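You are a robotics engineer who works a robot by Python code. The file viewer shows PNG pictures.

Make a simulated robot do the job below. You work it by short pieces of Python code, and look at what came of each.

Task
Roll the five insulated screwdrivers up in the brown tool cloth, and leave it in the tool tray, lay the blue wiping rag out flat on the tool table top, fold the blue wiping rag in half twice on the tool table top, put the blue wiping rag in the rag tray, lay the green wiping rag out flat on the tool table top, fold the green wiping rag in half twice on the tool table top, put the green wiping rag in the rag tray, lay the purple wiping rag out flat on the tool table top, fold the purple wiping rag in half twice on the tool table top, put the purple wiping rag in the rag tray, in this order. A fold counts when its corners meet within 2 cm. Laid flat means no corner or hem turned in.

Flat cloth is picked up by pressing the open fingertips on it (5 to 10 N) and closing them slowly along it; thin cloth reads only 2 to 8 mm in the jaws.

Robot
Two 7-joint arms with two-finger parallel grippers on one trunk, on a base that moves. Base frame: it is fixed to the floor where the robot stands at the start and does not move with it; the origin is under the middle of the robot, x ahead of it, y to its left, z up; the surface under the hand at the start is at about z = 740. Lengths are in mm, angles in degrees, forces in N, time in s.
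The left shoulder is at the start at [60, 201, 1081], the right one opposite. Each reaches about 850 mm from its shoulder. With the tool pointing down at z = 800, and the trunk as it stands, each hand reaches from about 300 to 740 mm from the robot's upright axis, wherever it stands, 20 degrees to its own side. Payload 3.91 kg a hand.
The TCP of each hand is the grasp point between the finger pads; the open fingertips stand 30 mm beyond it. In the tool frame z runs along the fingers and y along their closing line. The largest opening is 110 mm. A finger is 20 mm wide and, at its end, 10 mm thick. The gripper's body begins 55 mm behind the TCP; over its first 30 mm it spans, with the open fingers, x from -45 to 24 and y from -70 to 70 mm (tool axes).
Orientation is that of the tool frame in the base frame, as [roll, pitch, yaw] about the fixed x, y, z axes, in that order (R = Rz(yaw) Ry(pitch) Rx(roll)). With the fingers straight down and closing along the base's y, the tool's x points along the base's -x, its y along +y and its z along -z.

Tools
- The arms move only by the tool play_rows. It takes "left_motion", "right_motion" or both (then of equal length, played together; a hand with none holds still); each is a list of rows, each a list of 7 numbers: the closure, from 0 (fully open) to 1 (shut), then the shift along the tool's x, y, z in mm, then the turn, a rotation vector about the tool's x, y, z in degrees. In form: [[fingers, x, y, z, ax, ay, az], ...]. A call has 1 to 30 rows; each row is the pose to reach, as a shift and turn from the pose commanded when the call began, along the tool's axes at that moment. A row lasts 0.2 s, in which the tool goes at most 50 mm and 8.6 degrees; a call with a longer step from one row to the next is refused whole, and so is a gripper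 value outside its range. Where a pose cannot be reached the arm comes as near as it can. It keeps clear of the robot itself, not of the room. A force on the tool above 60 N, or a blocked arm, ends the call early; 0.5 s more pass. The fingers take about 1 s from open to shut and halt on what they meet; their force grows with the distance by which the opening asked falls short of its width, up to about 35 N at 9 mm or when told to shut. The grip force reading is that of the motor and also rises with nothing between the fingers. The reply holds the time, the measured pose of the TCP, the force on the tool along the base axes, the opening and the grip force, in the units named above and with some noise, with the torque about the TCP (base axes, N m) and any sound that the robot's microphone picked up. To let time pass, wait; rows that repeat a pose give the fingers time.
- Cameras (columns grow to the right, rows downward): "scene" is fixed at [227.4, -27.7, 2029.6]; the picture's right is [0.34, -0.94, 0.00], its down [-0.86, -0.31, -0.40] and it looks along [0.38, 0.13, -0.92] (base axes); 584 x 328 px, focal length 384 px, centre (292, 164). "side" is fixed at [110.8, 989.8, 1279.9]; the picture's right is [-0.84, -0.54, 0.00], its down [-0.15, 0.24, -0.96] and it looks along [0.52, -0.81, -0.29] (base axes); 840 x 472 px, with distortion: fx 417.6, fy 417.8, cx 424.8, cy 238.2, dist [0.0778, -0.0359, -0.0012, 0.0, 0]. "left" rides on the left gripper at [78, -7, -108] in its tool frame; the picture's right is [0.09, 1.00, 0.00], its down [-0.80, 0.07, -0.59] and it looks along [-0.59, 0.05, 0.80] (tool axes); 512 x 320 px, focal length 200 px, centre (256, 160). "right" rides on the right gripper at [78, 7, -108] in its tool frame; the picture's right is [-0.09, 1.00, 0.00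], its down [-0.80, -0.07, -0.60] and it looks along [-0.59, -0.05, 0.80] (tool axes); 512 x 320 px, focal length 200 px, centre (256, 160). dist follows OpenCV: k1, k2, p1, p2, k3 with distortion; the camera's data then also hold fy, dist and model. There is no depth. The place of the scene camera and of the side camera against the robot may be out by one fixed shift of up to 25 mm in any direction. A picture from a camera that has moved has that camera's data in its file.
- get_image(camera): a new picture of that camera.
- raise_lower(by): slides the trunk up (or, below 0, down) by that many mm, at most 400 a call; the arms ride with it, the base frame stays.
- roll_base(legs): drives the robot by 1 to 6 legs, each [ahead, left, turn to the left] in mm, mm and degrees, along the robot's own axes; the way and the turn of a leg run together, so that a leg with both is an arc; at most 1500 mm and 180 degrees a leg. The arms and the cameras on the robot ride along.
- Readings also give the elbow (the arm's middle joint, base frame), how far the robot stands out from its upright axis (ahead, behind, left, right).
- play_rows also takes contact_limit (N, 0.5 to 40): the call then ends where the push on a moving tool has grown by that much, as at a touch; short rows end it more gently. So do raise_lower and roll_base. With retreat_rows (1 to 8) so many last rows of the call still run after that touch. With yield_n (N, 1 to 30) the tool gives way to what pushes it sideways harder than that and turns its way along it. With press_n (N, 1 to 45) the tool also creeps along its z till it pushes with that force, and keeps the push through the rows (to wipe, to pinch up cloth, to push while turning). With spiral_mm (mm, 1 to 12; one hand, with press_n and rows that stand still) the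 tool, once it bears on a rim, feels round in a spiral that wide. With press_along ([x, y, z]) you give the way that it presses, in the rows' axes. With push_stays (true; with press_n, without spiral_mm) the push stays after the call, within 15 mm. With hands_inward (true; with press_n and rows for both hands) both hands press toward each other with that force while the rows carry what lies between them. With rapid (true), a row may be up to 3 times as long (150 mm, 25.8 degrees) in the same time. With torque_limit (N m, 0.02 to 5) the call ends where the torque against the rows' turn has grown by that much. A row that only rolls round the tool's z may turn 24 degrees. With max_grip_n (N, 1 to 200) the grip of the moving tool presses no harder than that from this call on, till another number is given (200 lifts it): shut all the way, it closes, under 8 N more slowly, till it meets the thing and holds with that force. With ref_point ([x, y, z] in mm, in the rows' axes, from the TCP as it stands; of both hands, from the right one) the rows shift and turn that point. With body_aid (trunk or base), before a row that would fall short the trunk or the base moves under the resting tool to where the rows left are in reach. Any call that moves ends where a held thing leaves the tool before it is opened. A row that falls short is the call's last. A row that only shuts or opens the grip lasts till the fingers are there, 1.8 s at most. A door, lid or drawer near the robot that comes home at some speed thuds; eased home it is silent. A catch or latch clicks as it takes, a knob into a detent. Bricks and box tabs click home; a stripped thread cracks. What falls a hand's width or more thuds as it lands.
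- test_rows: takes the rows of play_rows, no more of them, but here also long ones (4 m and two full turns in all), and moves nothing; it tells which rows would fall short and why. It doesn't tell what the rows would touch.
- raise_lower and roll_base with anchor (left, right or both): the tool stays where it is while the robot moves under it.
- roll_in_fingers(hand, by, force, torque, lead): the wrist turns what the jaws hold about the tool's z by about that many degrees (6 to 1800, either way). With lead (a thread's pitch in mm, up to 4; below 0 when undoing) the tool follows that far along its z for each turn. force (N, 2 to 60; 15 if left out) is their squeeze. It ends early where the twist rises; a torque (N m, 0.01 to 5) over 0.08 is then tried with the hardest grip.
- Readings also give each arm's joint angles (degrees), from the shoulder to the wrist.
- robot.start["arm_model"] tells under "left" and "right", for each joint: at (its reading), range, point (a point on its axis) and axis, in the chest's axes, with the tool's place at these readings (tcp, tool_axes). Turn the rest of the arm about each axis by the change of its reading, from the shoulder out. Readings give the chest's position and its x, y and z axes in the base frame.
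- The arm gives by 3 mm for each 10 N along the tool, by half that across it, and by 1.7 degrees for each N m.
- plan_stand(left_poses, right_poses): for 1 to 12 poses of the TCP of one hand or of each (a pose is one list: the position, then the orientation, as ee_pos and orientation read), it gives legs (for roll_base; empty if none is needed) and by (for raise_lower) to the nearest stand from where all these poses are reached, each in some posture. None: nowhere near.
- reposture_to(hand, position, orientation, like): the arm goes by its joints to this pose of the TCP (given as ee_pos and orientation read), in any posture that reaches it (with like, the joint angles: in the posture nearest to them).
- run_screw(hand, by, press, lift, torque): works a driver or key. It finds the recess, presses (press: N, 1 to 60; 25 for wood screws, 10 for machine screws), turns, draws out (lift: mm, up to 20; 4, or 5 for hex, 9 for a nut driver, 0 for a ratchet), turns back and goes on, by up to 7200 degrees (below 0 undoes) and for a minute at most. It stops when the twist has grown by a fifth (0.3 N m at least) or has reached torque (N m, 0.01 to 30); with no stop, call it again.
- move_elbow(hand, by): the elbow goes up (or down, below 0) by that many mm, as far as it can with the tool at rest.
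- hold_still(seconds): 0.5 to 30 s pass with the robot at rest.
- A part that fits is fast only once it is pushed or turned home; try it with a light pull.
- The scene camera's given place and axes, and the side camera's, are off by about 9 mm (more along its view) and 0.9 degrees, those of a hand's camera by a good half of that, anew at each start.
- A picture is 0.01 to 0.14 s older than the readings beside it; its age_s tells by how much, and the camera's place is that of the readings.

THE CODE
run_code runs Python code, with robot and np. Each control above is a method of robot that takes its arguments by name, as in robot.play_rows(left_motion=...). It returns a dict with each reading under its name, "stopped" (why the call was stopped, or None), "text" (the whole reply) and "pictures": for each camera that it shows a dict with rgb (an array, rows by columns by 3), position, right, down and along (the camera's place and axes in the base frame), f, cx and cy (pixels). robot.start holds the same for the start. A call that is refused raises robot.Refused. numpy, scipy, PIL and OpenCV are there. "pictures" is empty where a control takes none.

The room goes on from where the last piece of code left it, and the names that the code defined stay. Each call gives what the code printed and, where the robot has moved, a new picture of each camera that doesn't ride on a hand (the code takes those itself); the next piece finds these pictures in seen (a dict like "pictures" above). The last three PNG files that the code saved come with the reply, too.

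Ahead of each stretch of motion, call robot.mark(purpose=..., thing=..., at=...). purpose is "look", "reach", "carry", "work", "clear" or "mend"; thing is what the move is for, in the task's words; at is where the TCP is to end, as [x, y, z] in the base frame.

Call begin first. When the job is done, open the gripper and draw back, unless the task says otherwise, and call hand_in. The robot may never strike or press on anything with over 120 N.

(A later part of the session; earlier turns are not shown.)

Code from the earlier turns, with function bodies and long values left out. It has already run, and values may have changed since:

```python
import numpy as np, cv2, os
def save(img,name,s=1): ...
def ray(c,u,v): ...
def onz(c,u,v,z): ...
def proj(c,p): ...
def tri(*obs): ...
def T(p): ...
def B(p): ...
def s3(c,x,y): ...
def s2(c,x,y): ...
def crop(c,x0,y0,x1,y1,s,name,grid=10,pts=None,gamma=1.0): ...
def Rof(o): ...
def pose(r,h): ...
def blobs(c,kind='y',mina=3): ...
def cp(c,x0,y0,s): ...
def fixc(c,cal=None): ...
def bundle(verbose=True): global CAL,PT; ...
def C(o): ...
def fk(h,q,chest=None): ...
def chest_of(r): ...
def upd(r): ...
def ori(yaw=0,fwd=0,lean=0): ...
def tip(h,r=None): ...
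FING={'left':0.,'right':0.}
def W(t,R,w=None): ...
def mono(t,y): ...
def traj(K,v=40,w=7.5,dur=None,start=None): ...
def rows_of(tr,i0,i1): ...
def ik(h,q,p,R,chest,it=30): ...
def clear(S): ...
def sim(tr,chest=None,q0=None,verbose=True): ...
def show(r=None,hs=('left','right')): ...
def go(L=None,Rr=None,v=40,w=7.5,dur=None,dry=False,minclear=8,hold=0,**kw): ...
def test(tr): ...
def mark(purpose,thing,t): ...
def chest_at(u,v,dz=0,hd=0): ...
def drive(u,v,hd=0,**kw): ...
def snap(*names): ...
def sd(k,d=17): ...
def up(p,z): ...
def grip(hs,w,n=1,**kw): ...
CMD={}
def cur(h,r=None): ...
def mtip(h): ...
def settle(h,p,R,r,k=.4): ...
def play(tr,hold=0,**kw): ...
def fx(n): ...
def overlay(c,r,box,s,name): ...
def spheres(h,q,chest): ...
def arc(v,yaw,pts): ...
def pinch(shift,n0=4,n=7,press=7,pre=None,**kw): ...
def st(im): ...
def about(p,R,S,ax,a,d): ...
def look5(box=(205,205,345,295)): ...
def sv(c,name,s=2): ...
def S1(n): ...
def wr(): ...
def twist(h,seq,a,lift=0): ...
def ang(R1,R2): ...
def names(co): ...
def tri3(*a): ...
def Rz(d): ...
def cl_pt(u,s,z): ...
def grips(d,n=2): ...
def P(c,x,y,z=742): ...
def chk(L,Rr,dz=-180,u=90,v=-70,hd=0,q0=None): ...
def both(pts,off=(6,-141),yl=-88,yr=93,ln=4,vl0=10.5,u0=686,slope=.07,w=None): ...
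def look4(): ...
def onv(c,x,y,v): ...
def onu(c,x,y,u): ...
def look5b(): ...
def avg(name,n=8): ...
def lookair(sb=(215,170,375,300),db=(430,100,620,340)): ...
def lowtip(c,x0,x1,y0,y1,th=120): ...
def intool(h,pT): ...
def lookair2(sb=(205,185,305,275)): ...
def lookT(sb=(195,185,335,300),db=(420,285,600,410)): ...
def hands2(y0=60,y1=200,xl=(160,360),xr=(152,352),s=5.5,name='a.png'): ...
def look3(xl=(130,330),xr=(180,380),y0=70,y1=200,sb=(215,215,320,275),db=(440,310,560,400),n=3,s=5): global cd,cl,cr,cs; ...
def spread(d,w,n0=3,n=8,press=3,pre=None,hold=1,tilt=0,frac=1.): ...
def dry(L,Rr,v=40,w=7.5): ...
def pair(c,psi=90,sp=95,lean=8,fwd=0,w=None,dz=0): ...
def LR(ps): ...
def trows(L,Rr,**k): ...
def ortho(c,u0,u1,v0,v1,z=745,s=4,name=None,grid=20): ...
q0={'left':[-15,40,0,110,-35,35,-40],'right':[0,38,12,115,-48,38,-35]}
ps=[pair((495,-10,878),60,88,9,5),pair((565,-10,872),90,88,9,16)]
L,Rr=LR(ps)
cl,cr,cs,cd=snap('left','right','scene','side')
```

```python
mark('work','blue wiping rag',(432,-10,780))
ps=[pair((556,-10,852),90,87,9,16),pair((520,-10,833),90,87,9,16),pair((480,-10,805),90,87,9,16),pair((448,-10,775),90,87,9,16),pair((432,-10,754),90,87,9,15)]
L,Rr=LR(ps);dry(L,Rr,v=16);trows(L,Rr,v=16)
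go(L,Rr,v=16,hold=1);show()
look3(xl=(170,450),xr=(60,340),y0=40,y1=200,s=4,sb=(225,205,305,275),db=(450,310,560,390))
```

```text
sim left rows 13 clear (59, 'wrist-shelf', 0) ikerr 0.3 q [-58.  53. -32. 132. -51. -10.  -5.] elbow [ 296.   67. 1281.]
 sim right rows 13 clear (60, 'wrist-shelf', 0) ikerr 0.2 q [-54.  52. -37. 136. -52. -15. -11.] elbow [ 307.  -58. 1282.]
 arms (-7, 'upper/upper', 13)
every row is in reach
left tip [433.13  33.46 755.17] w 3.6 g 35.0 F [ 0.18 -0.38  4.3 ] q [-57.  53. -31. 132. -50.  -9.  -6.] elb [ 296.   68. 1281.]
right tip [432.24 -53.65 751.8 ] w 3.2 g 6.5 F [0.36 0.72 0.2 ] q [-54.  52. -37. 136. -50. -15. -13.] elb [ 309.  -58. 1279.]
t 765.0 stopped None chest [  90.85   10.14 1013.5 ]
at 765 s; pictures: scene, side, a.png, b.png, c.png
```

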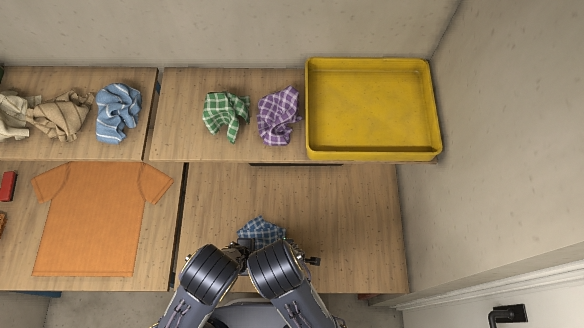

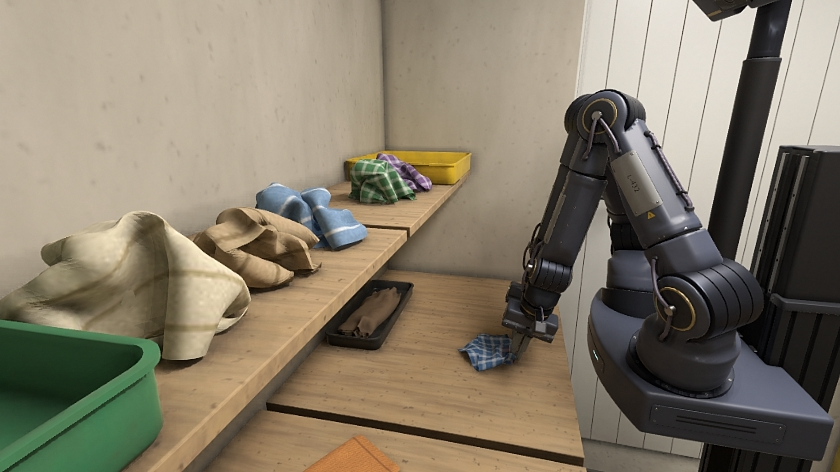

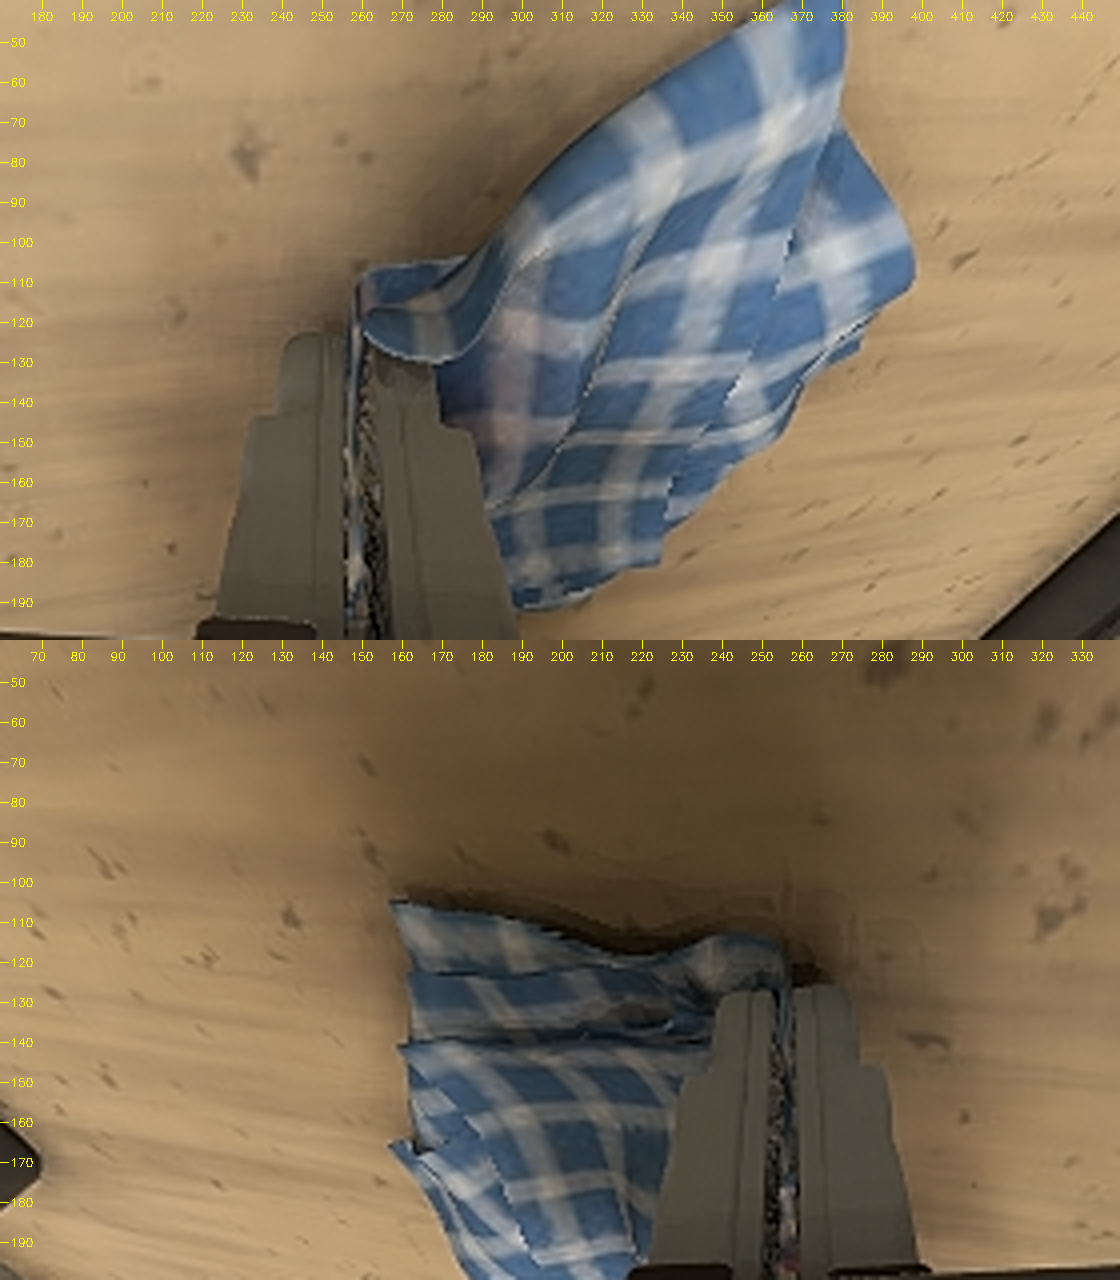

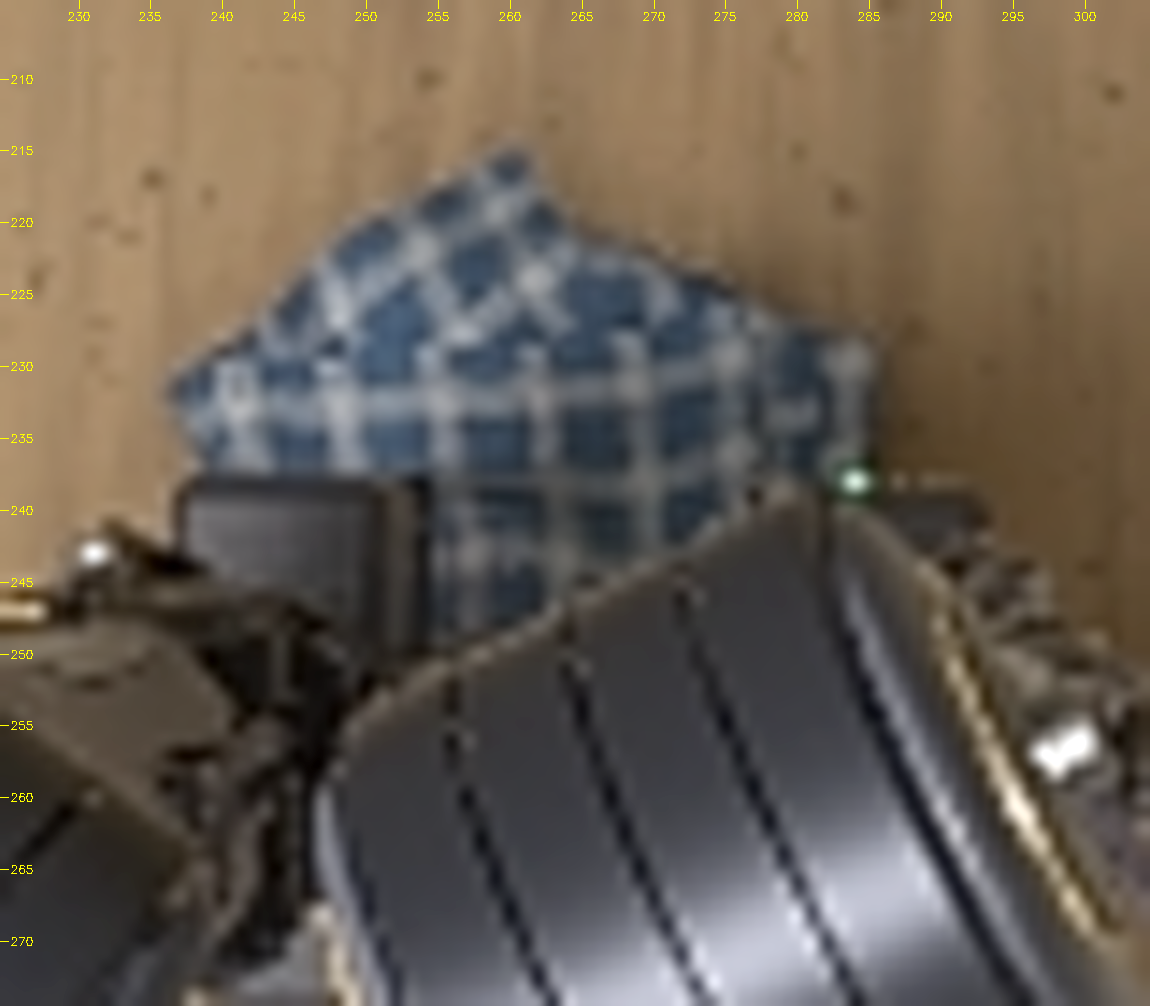

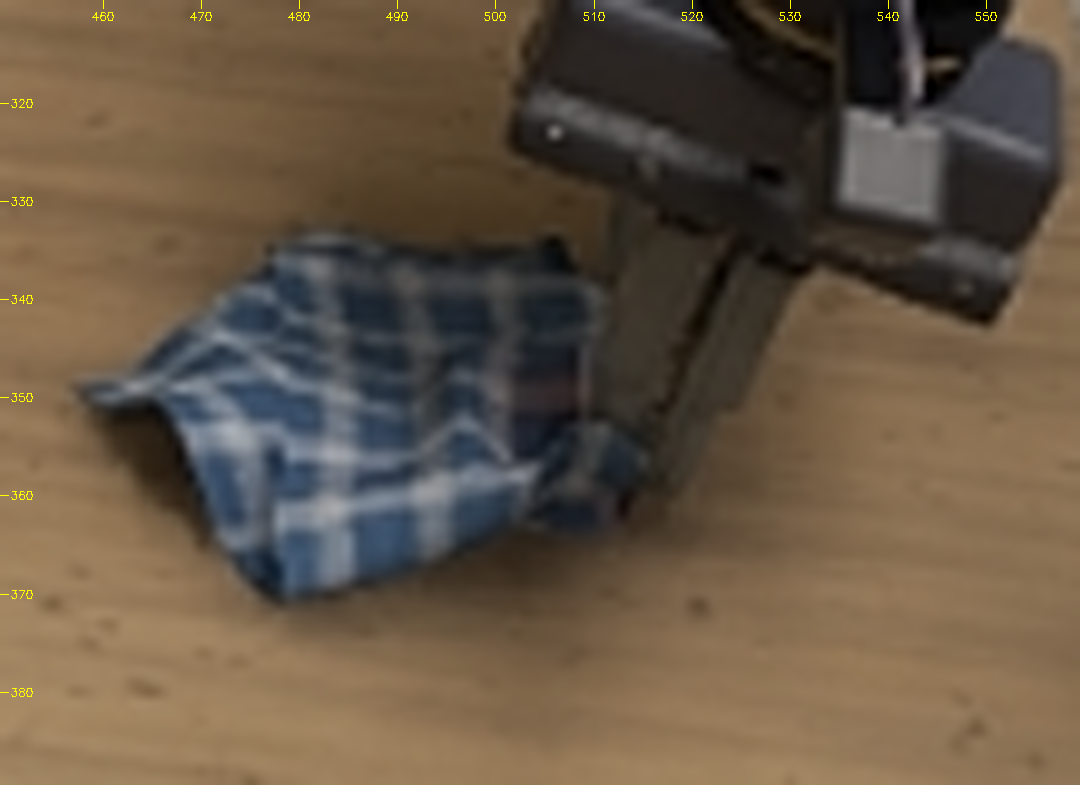

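```python
def go(L=None,Rr=None,v=40,w=7.5,dur=None,dry=False,minclear=8,hold=0,minarms=10,**kw):
    K={}
    if L: K['left']=L
    if Rr: K['right']=Rr
    tr=traj(K,v,w,dur);q,worst,err,aa=sim(tr,verbose=dry)
    if dry: return tr
    if min(x[0] for x in worst.values())<minclear or max(err.values())>6 or (aa[0]<minarms and aa[2]>1):
        sim(tr);raise RuntimeError('clearance/reach')
    return play(tr,hold,**kw)
mark('clear','blue wiping rag',(450,150,860))
ps=[pair((430,-10,756),90,88,9,14,30),pair((424,-10,785),90,96,9,10,34),pair((440,-10,825),90,190,6,2,36)]
L,Rr=LR(ps);dry(L,Rr,v=25)
```

```text
sim left rows 6 clear (77, 'body-table', 0) ikerr 0.1 q [-10.  31.  14. 124. -38.  35. -35.] elbow [ 322.  282. 1294.]
 sim right rows 6 clear (76, 'body-table', 0) ikerr 0.2 q [ -2.  27.  14. 127. -39.  34. -41.] elbow [ 307. -288. 1296.]
 arms (-4, 'upper/upper', 0)
at 765 s; pictures: none, as the robot has not moved
```

```python
ps=[pair((431,-10,757),90,90,9,14,28),pair((424,-10,785),90,104,9,10,34),pair((440,-10,825),90,200,6,2,36)]
L,Rr=LR(ps)
go(L,Rr,v=24,dur=[2,0,0],hold=2,minarms=-8);show()
look3(xl=(170,450),xr=(60,340),y0=60,y1=210,s=4,sb=(225,205,305,275),db=(450,310,560,390),n=6)
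```

```text
left tip [441.84  89.92 824.18] w 35.7 g 0.0 F [ 0.3  -0.95  0.5 ] q [-11.  31.  12. 125. -37.  34. -37.] elb [ 318.  281. 1296.]
right tip [ 439.34 -110.3   825.48] w 36.3 g 0.0 F [ 0.44 -0.26 -0.4 ] q [ -2.  27.  14. 127. -38.  34. -43.] elb [ 303. -289. 1295.]
t 768.5 stopped None chest [  91.07   10.17 1013.5 ]
at 769 s; pictures: scene, side, a.png, b.png, c.png
```

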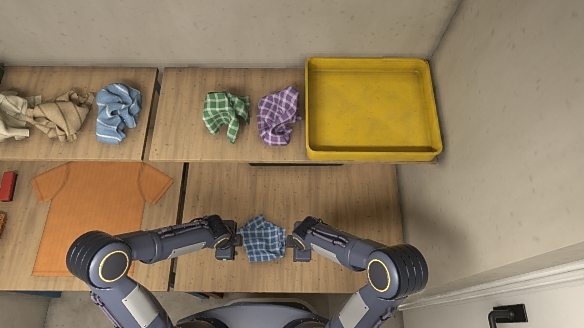

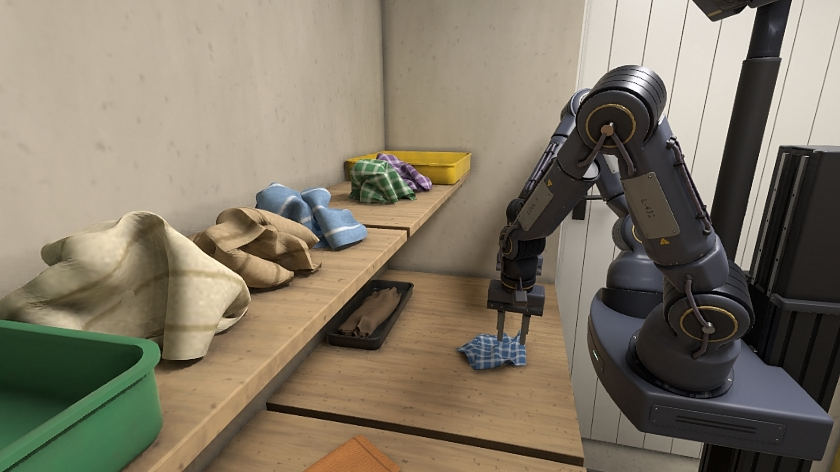

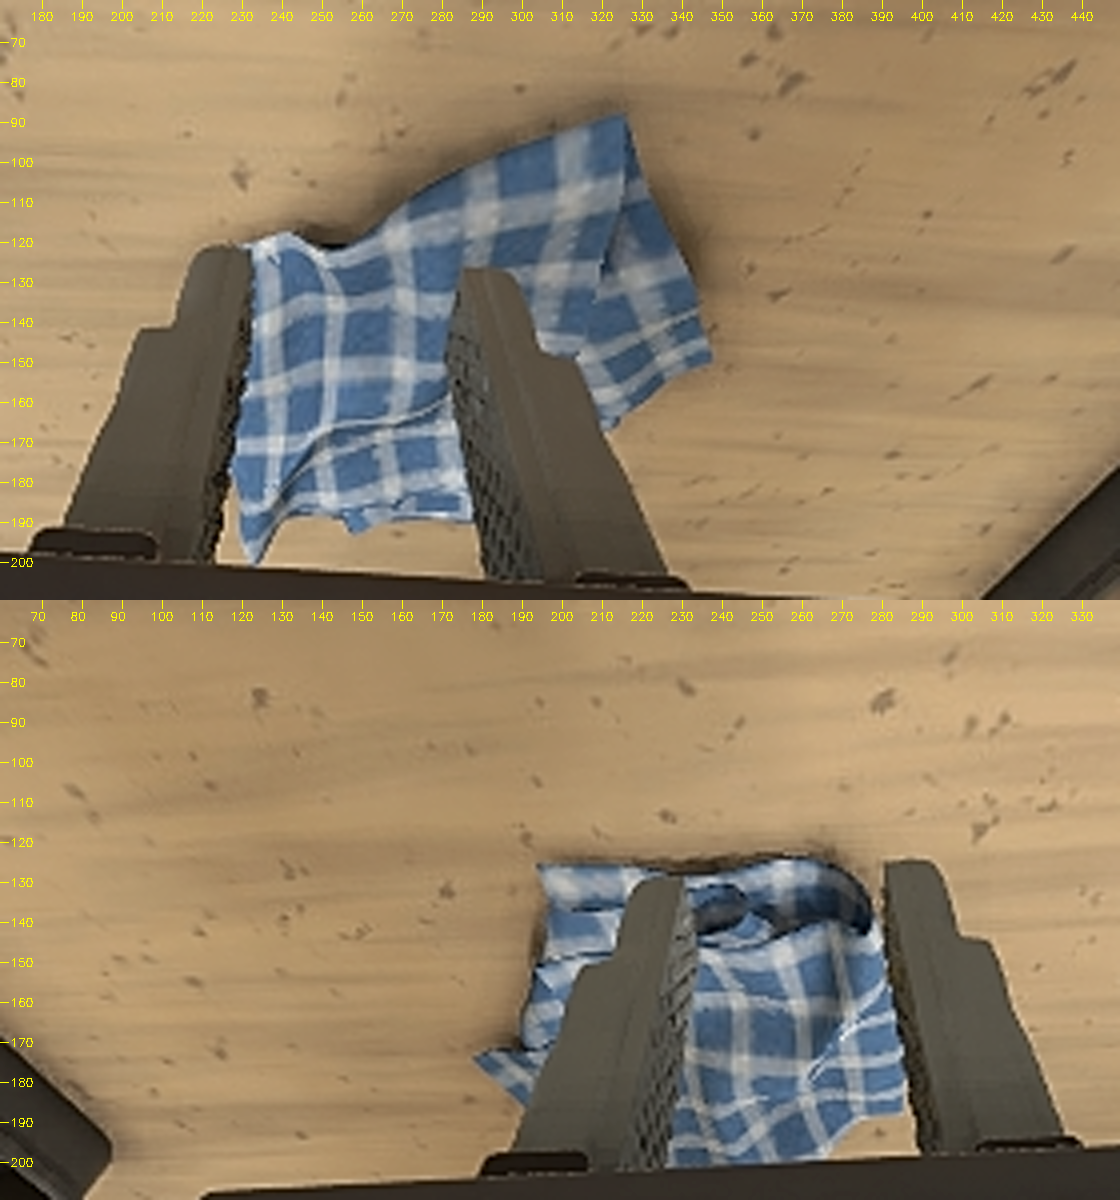

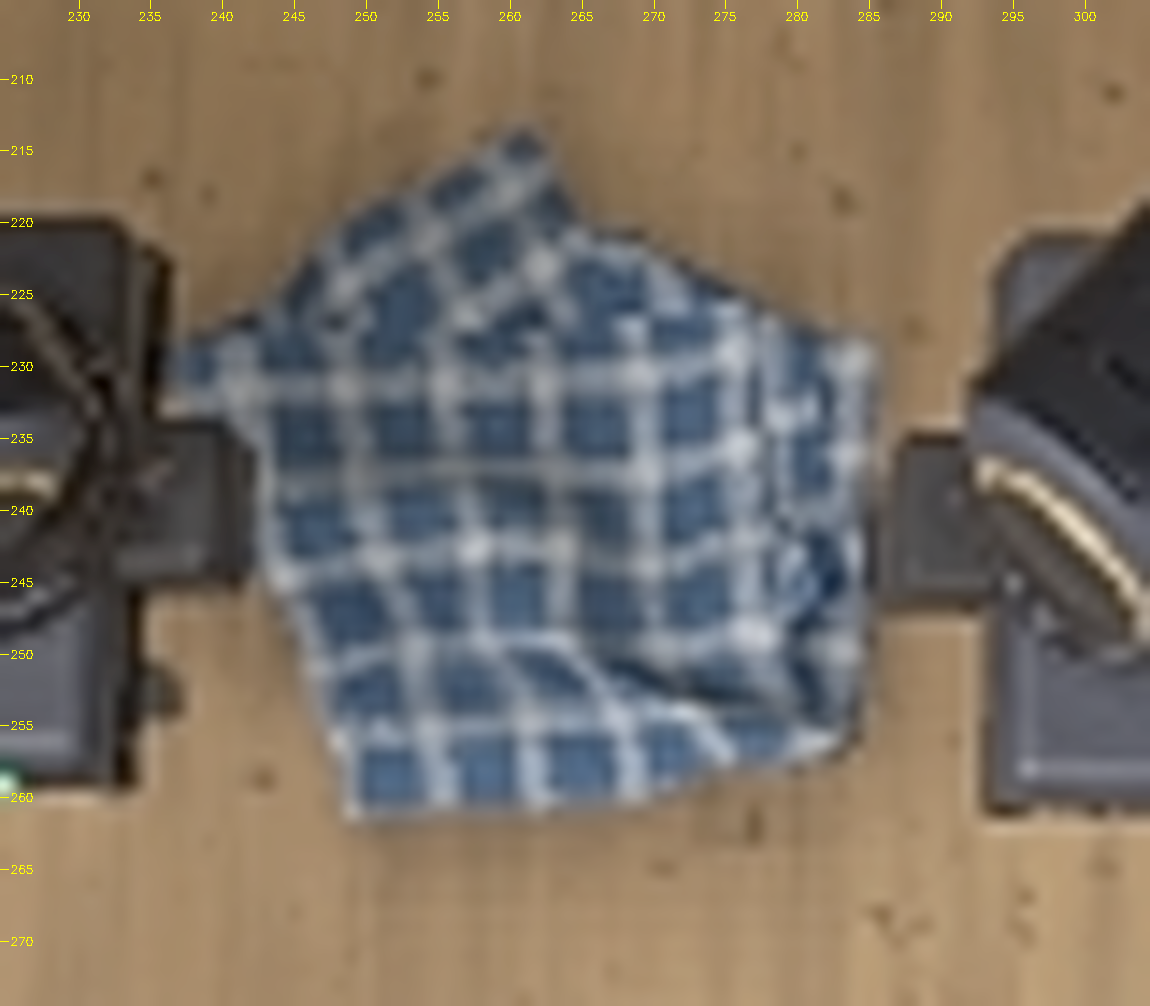

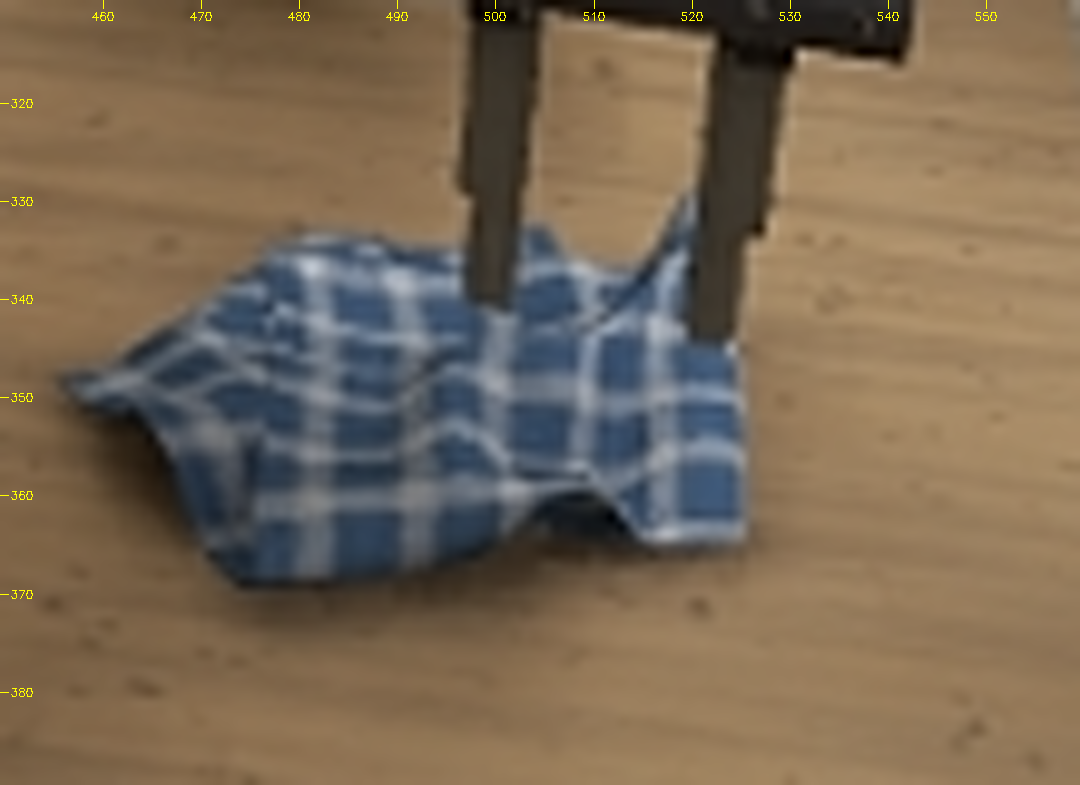

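```python
print('NR',tri3((cl,347,149),(cr,177,173)),tri3((cl,347,149),(cs,261,213.5)),tri3((cd,455.3,348),(cs,261,213.5)),tri3((cl,347,149),(cr,177,173),(cd,455.3,348)))
print('creaseEnd',tri3((cl,325,88),(cd,474,369)),tri3((cl,325,88),(cs,236,232)))
print('FL',P(cr,193.5,126,741),'NL',P(cr,196,137,744),'FR',P(cr,194,151,746),P(cs,276,226.5,746))
print(tri3((cl,344,130),(cd,465,351)),tri3((cl,330,103),(cd,469,361)))
crop(cl,270,70,380,190,9,'a.png');crop(cr,160,110,300,205,8,'b.png');
```

```text
NR [574.47  13.31 735.65] [570.8   17.45 740.95] [570.29  17.22 743.59] [572.69  12.28 738.19]
creaseEnd [514.57  98.01 746.28] [506.11 100.1  752.86]
FL [521.  -73.1 741. ] NL [521.2 -58.6 744. ] FR [529.6 -37.5 746. ] [523.9 -36.4 746. ]
[540.79  62.02 765.95] [525.23  84.07 753.36]
at 769 s; pictures: a.png, b.png
```

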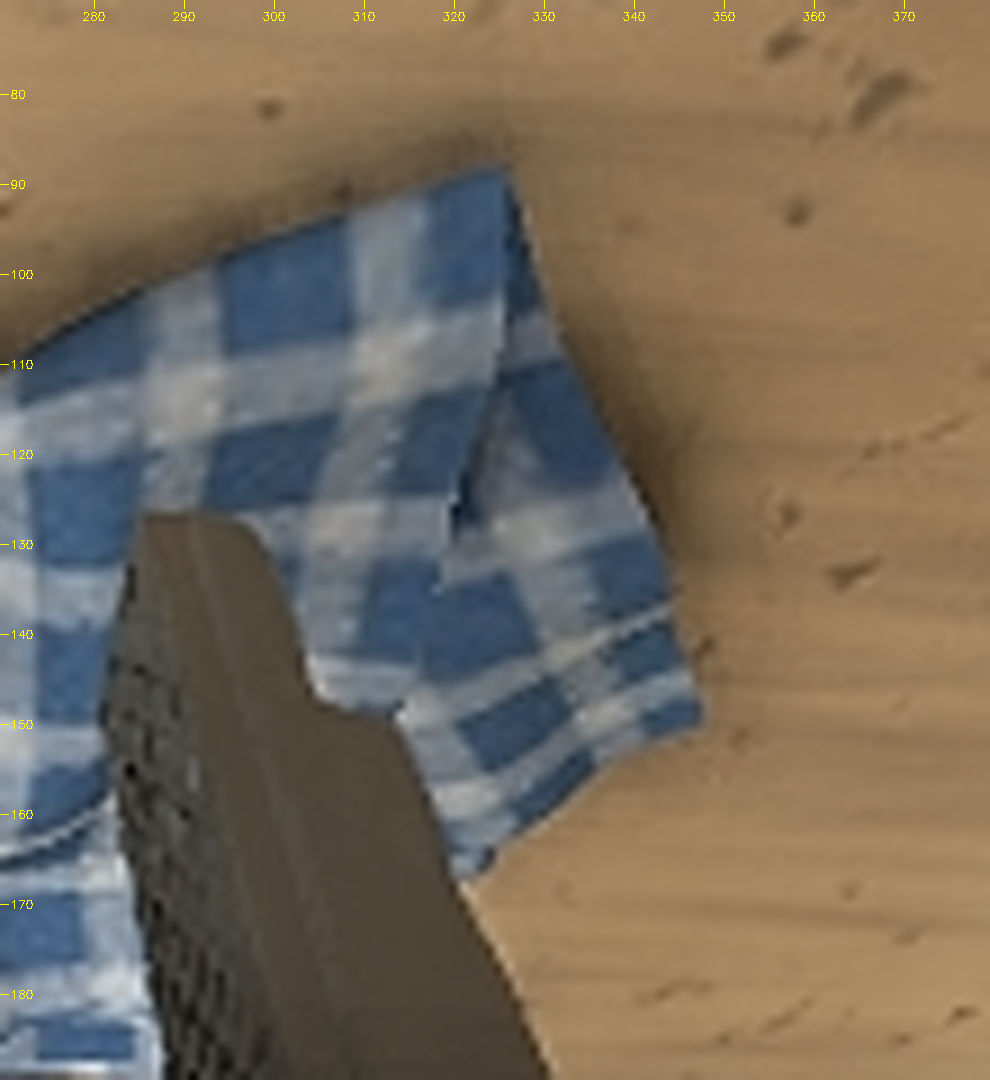

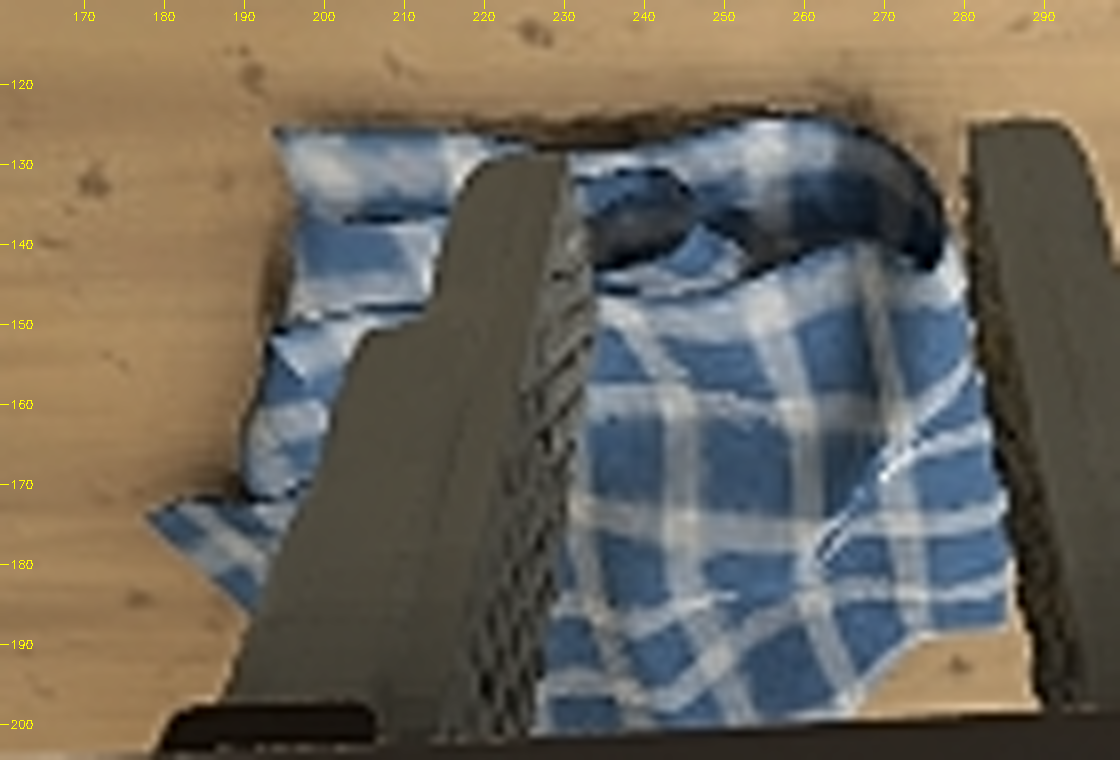

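```python
mark('mend','blue wiping rag',(535,24,777))
Rc=Rz(-14)@ori(90,-7,0);d=np.array([-.97,.24,0]);c=np.array([571,15,0])+38*d
Rr=[W((490,-45,830),Rz(-7)@ori(90,-2,2),40),W((c[0]+1,c[1]-3,800),Rc,40),W((c[0],c[1],772),Rc,40)]
L=[W((430,130,850),ori(-90,2,-12),34),W((420,190,880),ori(-90,1,-22),32),W((415,215,895),ori(-90,0,-28),30)]
dry(L,Rr,v=35)
go(L,Rr,v=35,hold=1);show()
cr=avg('right',5);cs,cd,cl=snap('scene','side','left')
crop(cr,150,60,360,210,5.4,'a.png');ortho(cr,440,620,-90,110,z=742,s=5,name='b.png');crop(cd,430,310,540,390,9,'c.png');
```

```text
sim left rows 7 clear (133, 'wrist-shelf', 0) ikerr 0.3 q [  39.    9.   25.  125.    5.   50. -108.] elbow [ 189.  357. 1315.]
 sim right rows 7 clear (30, 'wrist-shelf', 5) ikerr 0.0 q [-17.  58.  12.  90. -31.  52. -27.] elbow [ 425. -175. 1210.]
 arms (111, 'body/body', 4)
left tip [416.73 214.34 895.74] w 30.0 g 0.0 F [-0.15 -1.01 -0.6 ] q [  37.    9.   24.  125.    5.   50. -108.] elb [ 189.  353. 1314.]
right tip [536.71  25.09 773.82] w 40.6 g 0.1 F [-0.16 -0.15  0.7 ] q [-17.  58.  12.  90. -31.  52. -27.] elb [ 426. -173. 1210.]
t 771.0 stopped None chest [  91.21   10.54 1013.5 ]
at 771 s; pictures: scene, side, a.png, b.png, c.png
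```

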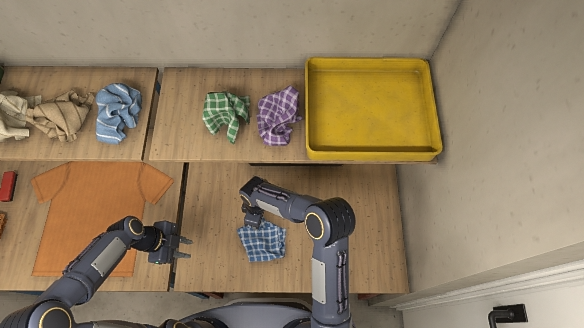

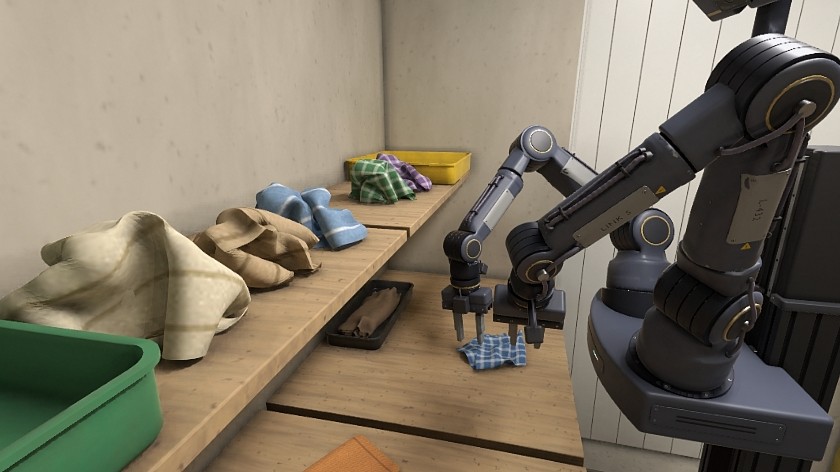

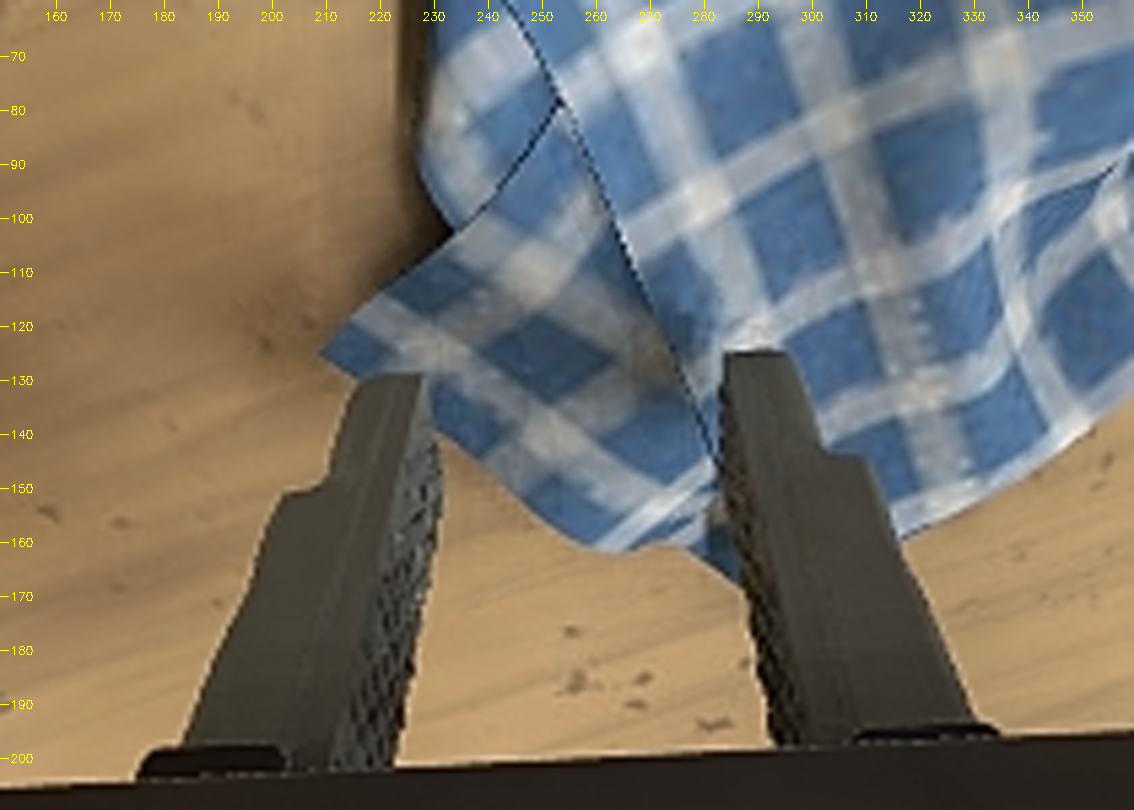

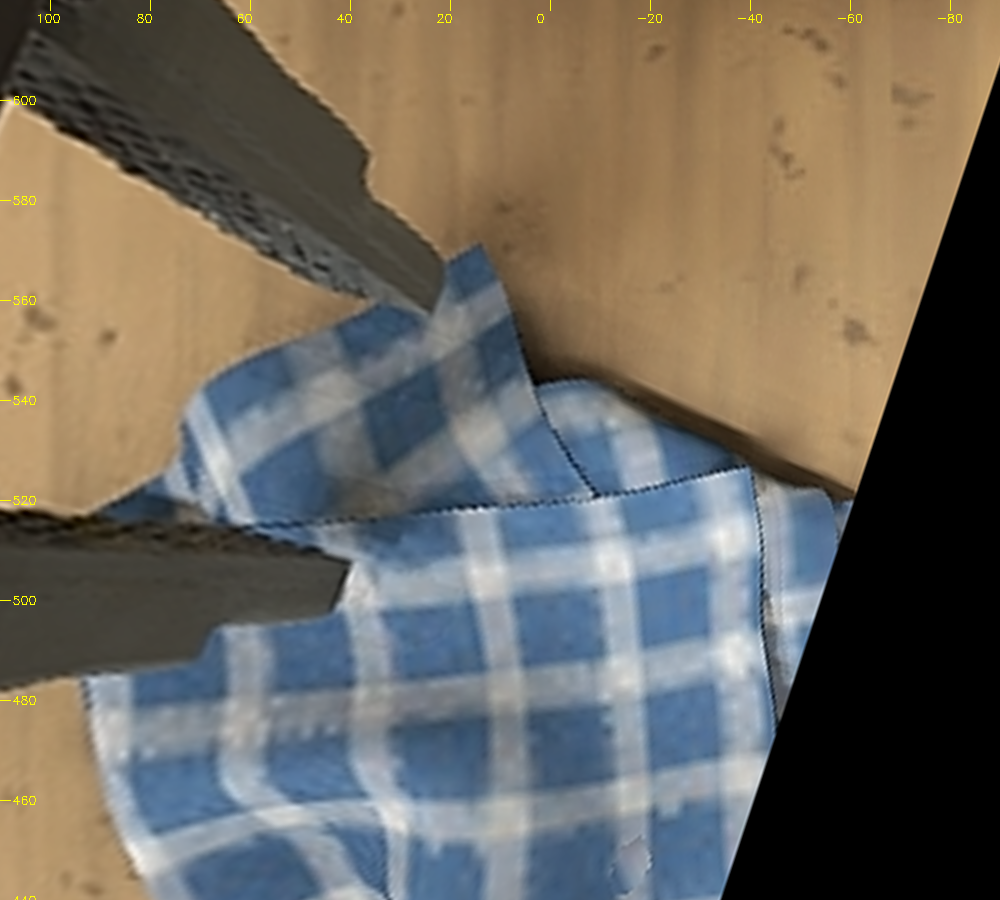

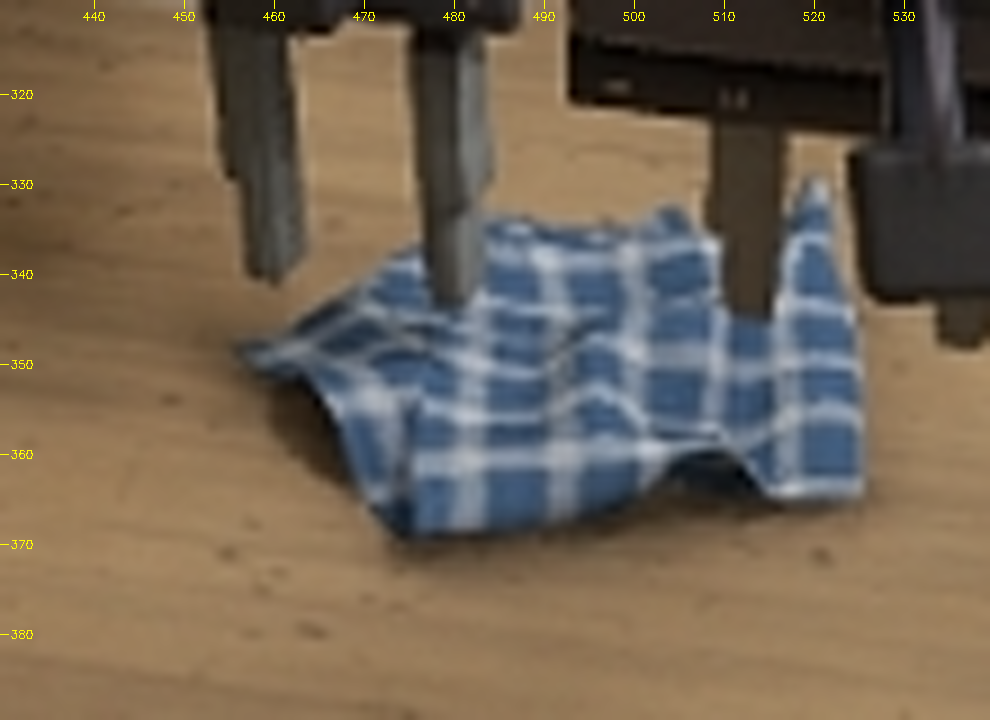

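```python
Rc=Rz(-12)@ori(90,0,0)
go(None,[W((553,18,762),Rc,8),W((558,16.5,746),Rc,1)],v=14);show(hs=('right',))
def drag(h,dv,n0=3,n=6,press=2.5):
    a={}
    for hh,d_ in (dv.items() if isinstance(dv,dict) else [(h,dv)]):
        p,R=cur(hh);dd=R.T@np.array(d_,float);f=FING[hh]
        a[hh+'_motion']=[[f,0,0,0,0,0,0]]*n0+[[f,*[float(x) for x in dd*k/n],0,0,0] for k in range(1,n+1)]
    r=upd(robot.play_rows(press_n=press,**a))
    for k in a: CMD[k[:-7]]=cur(k[:-7],r)
    return r
r=drag('right',[44,3,0]);show(hs=('right',))
cr=avg('right',5);cs,cd,cl=snap('scene','side','left')
crop(cr,170,50,380,200,5.4,'a.png');ortho(cr,470,650,-90,110,z=742,s=5,name='b.png');crop(cd,420,310,530,390,9,'c.png');
```

```text
right tip [557.23  18.36 744.4 ] w 0.4 g 27.3 F [-0.02  0.54  0.2 ] q [-19.  60.   7.  91. -37.  44. -24.] elb [ 430. -157. 1204.]
t 772.5 stopped None chest [  91.24   10.64 1013.5 ]
right tip [601.6   20.88 742.1 ] w 0.4 g 27.5 F [-0.28  0.42  1.7 ] q [-17.  64.   8.  80. -36.  50. -30.] elb [ 443. -155. 1180.]
t 774.8 stopped None chest [  91.11   10.58 1013.5 ]
at 775 s; pictures: scene, side, a.png, b.png, c.png
```

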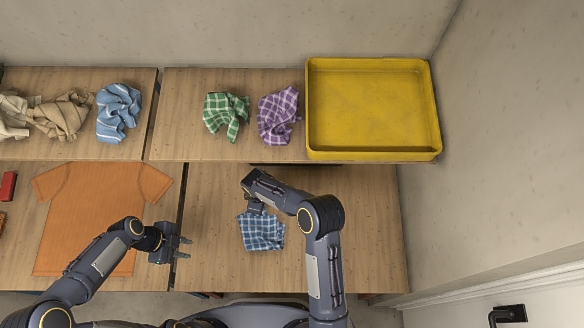

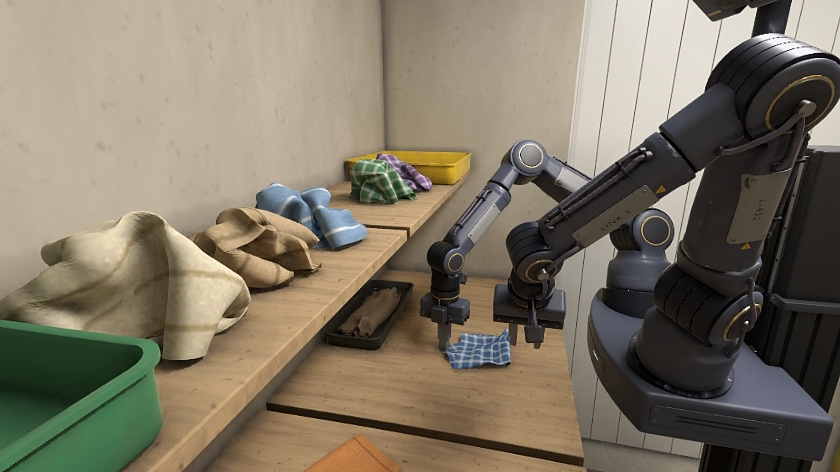

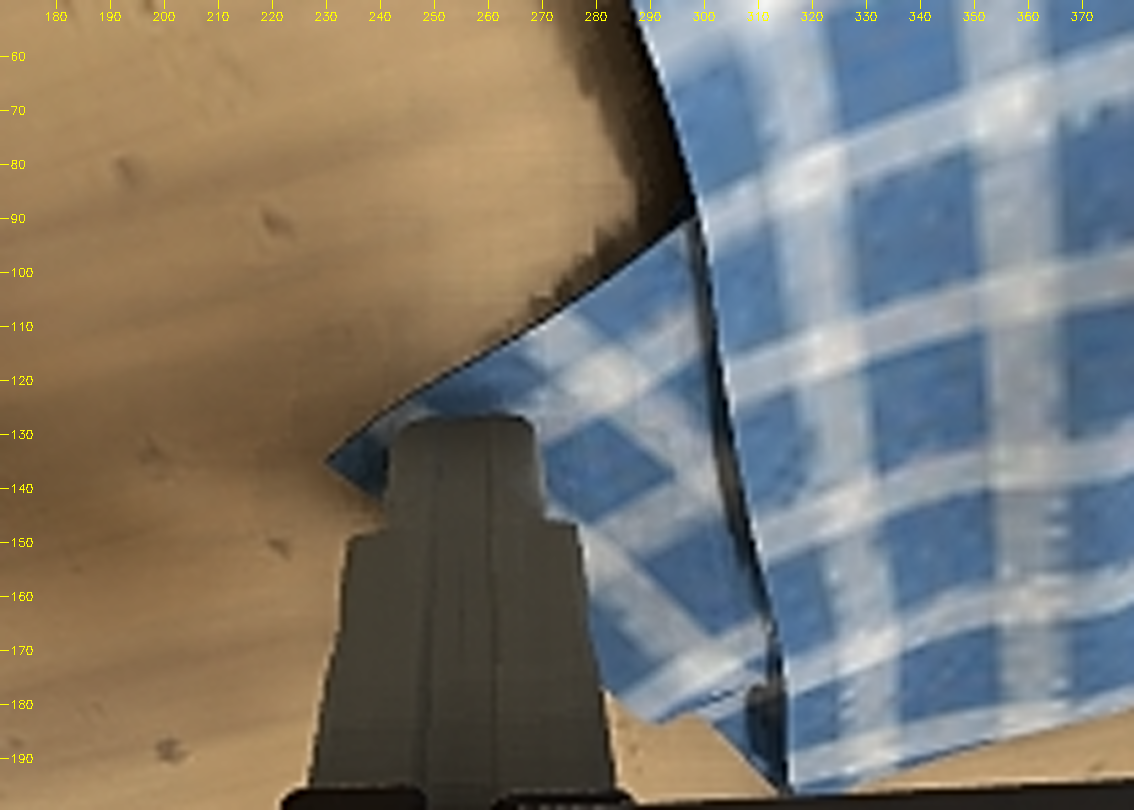

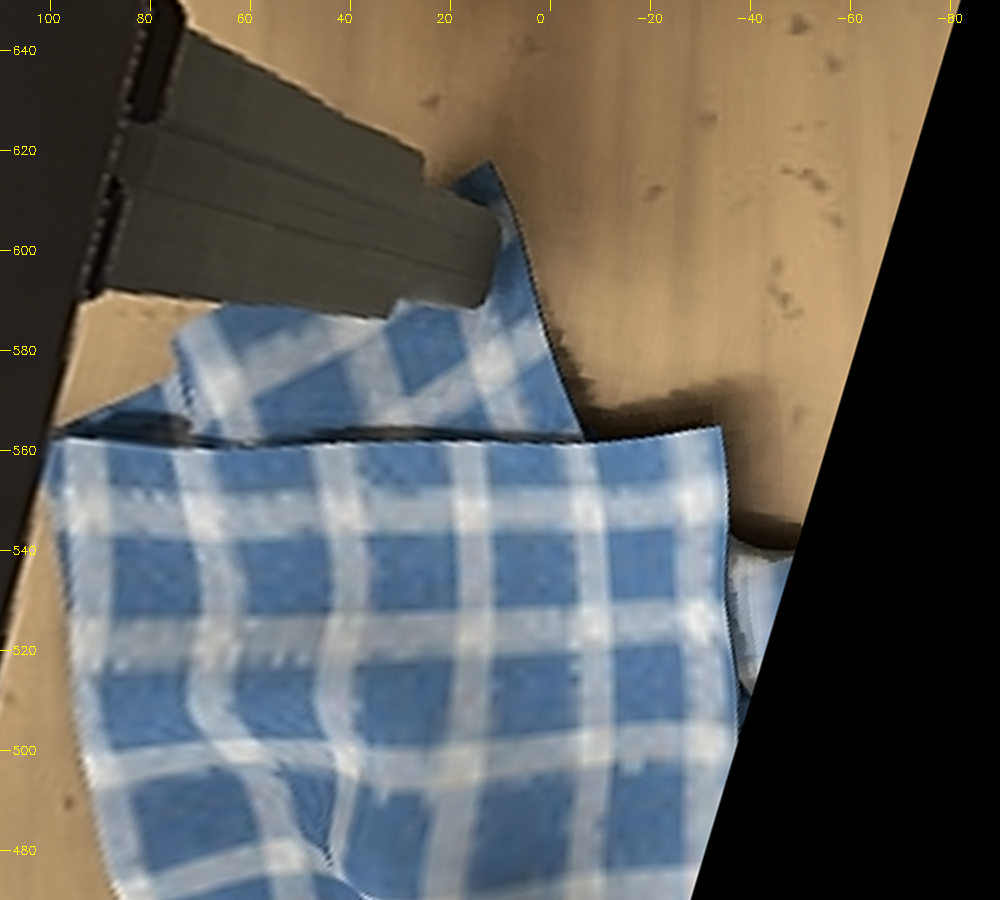

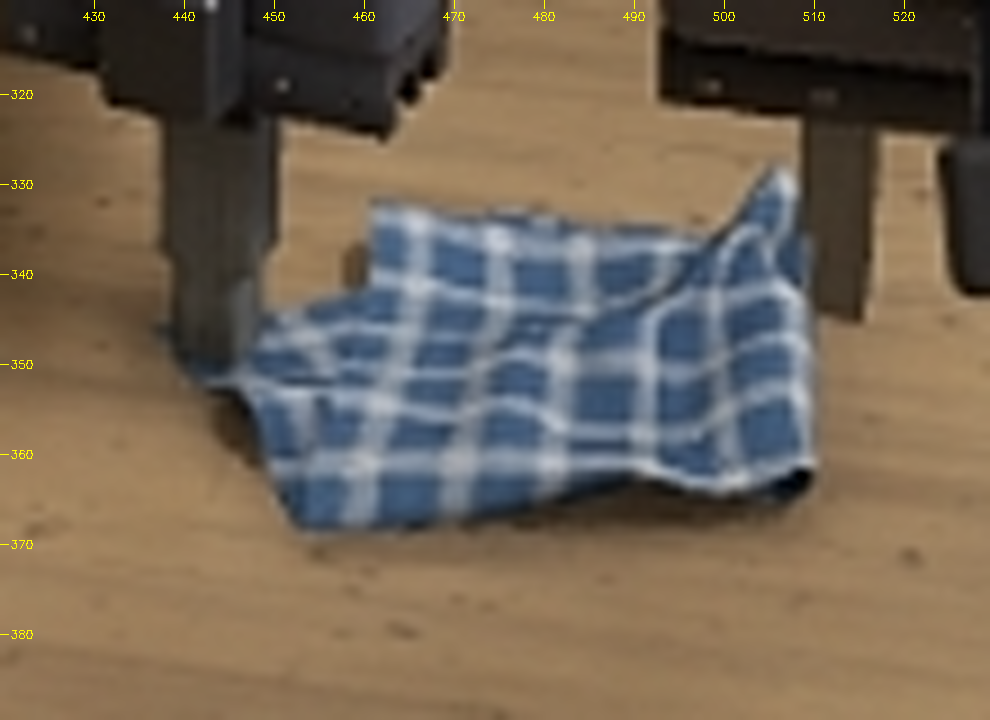

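```python
tipc=np.array([618,12.,0]);d=np.array([-.975,.22,0]);c=tipc+37*d
Rc=Rz(-12.7)@ori(90,-5,0)
Rr=[W((599,20,756),Rz(-12)@ori(90,-1,0),6),W((c[0]+3,c[1],762),Rc,44),W((c[0],c[1],748),Rc,44)]
dry(None,Rr,v=14);go(None,Rr,v=14,hold=1);show(hs=('right',))
cr=avg('right',3);crop(cr,170,70,340,190,5.5,'a.png')
r=pinch({'right':list(19*d+[0,0,-1.6])},n0=4,n=11,press=8);show(hs=('right',))
cr=avg('right',3);crop(cr,170,70,340,190,5.5,'b.png');
```

```text
sim right rows 5 clear (25, 'fore-shelf', 3) ikerr 0.1 q [-15.  64.  11.  80. -32.  53. -32.] elbow [ 444. -167. 1180.]
 arms (195, 'body/wrist', 0)
right tip [580.46  18.93 746.8 ] w 43.3 g 0.1 F [ 0.26 -1.37  0.8 ] q [-15.  63.  10.  82. -33.  52. -31.] elb [ 445. -169. 1182.]
t 776.3 stopped None chest [  91.24   10.64 1013.5 ]
right tip [565.4   23.78 743.7 ] w 0.2 g 0.9 F [ 1.88 -0.67  7.8 ] q [-16.  62.  10.  85. -33.  50. -29.] elb [ 438. -164. 1188.]
t 779.7 stopped None chest [  91.02   10.61 1013.5 ]
at 780 s; pictures: scene, side, a.png, b.png
```

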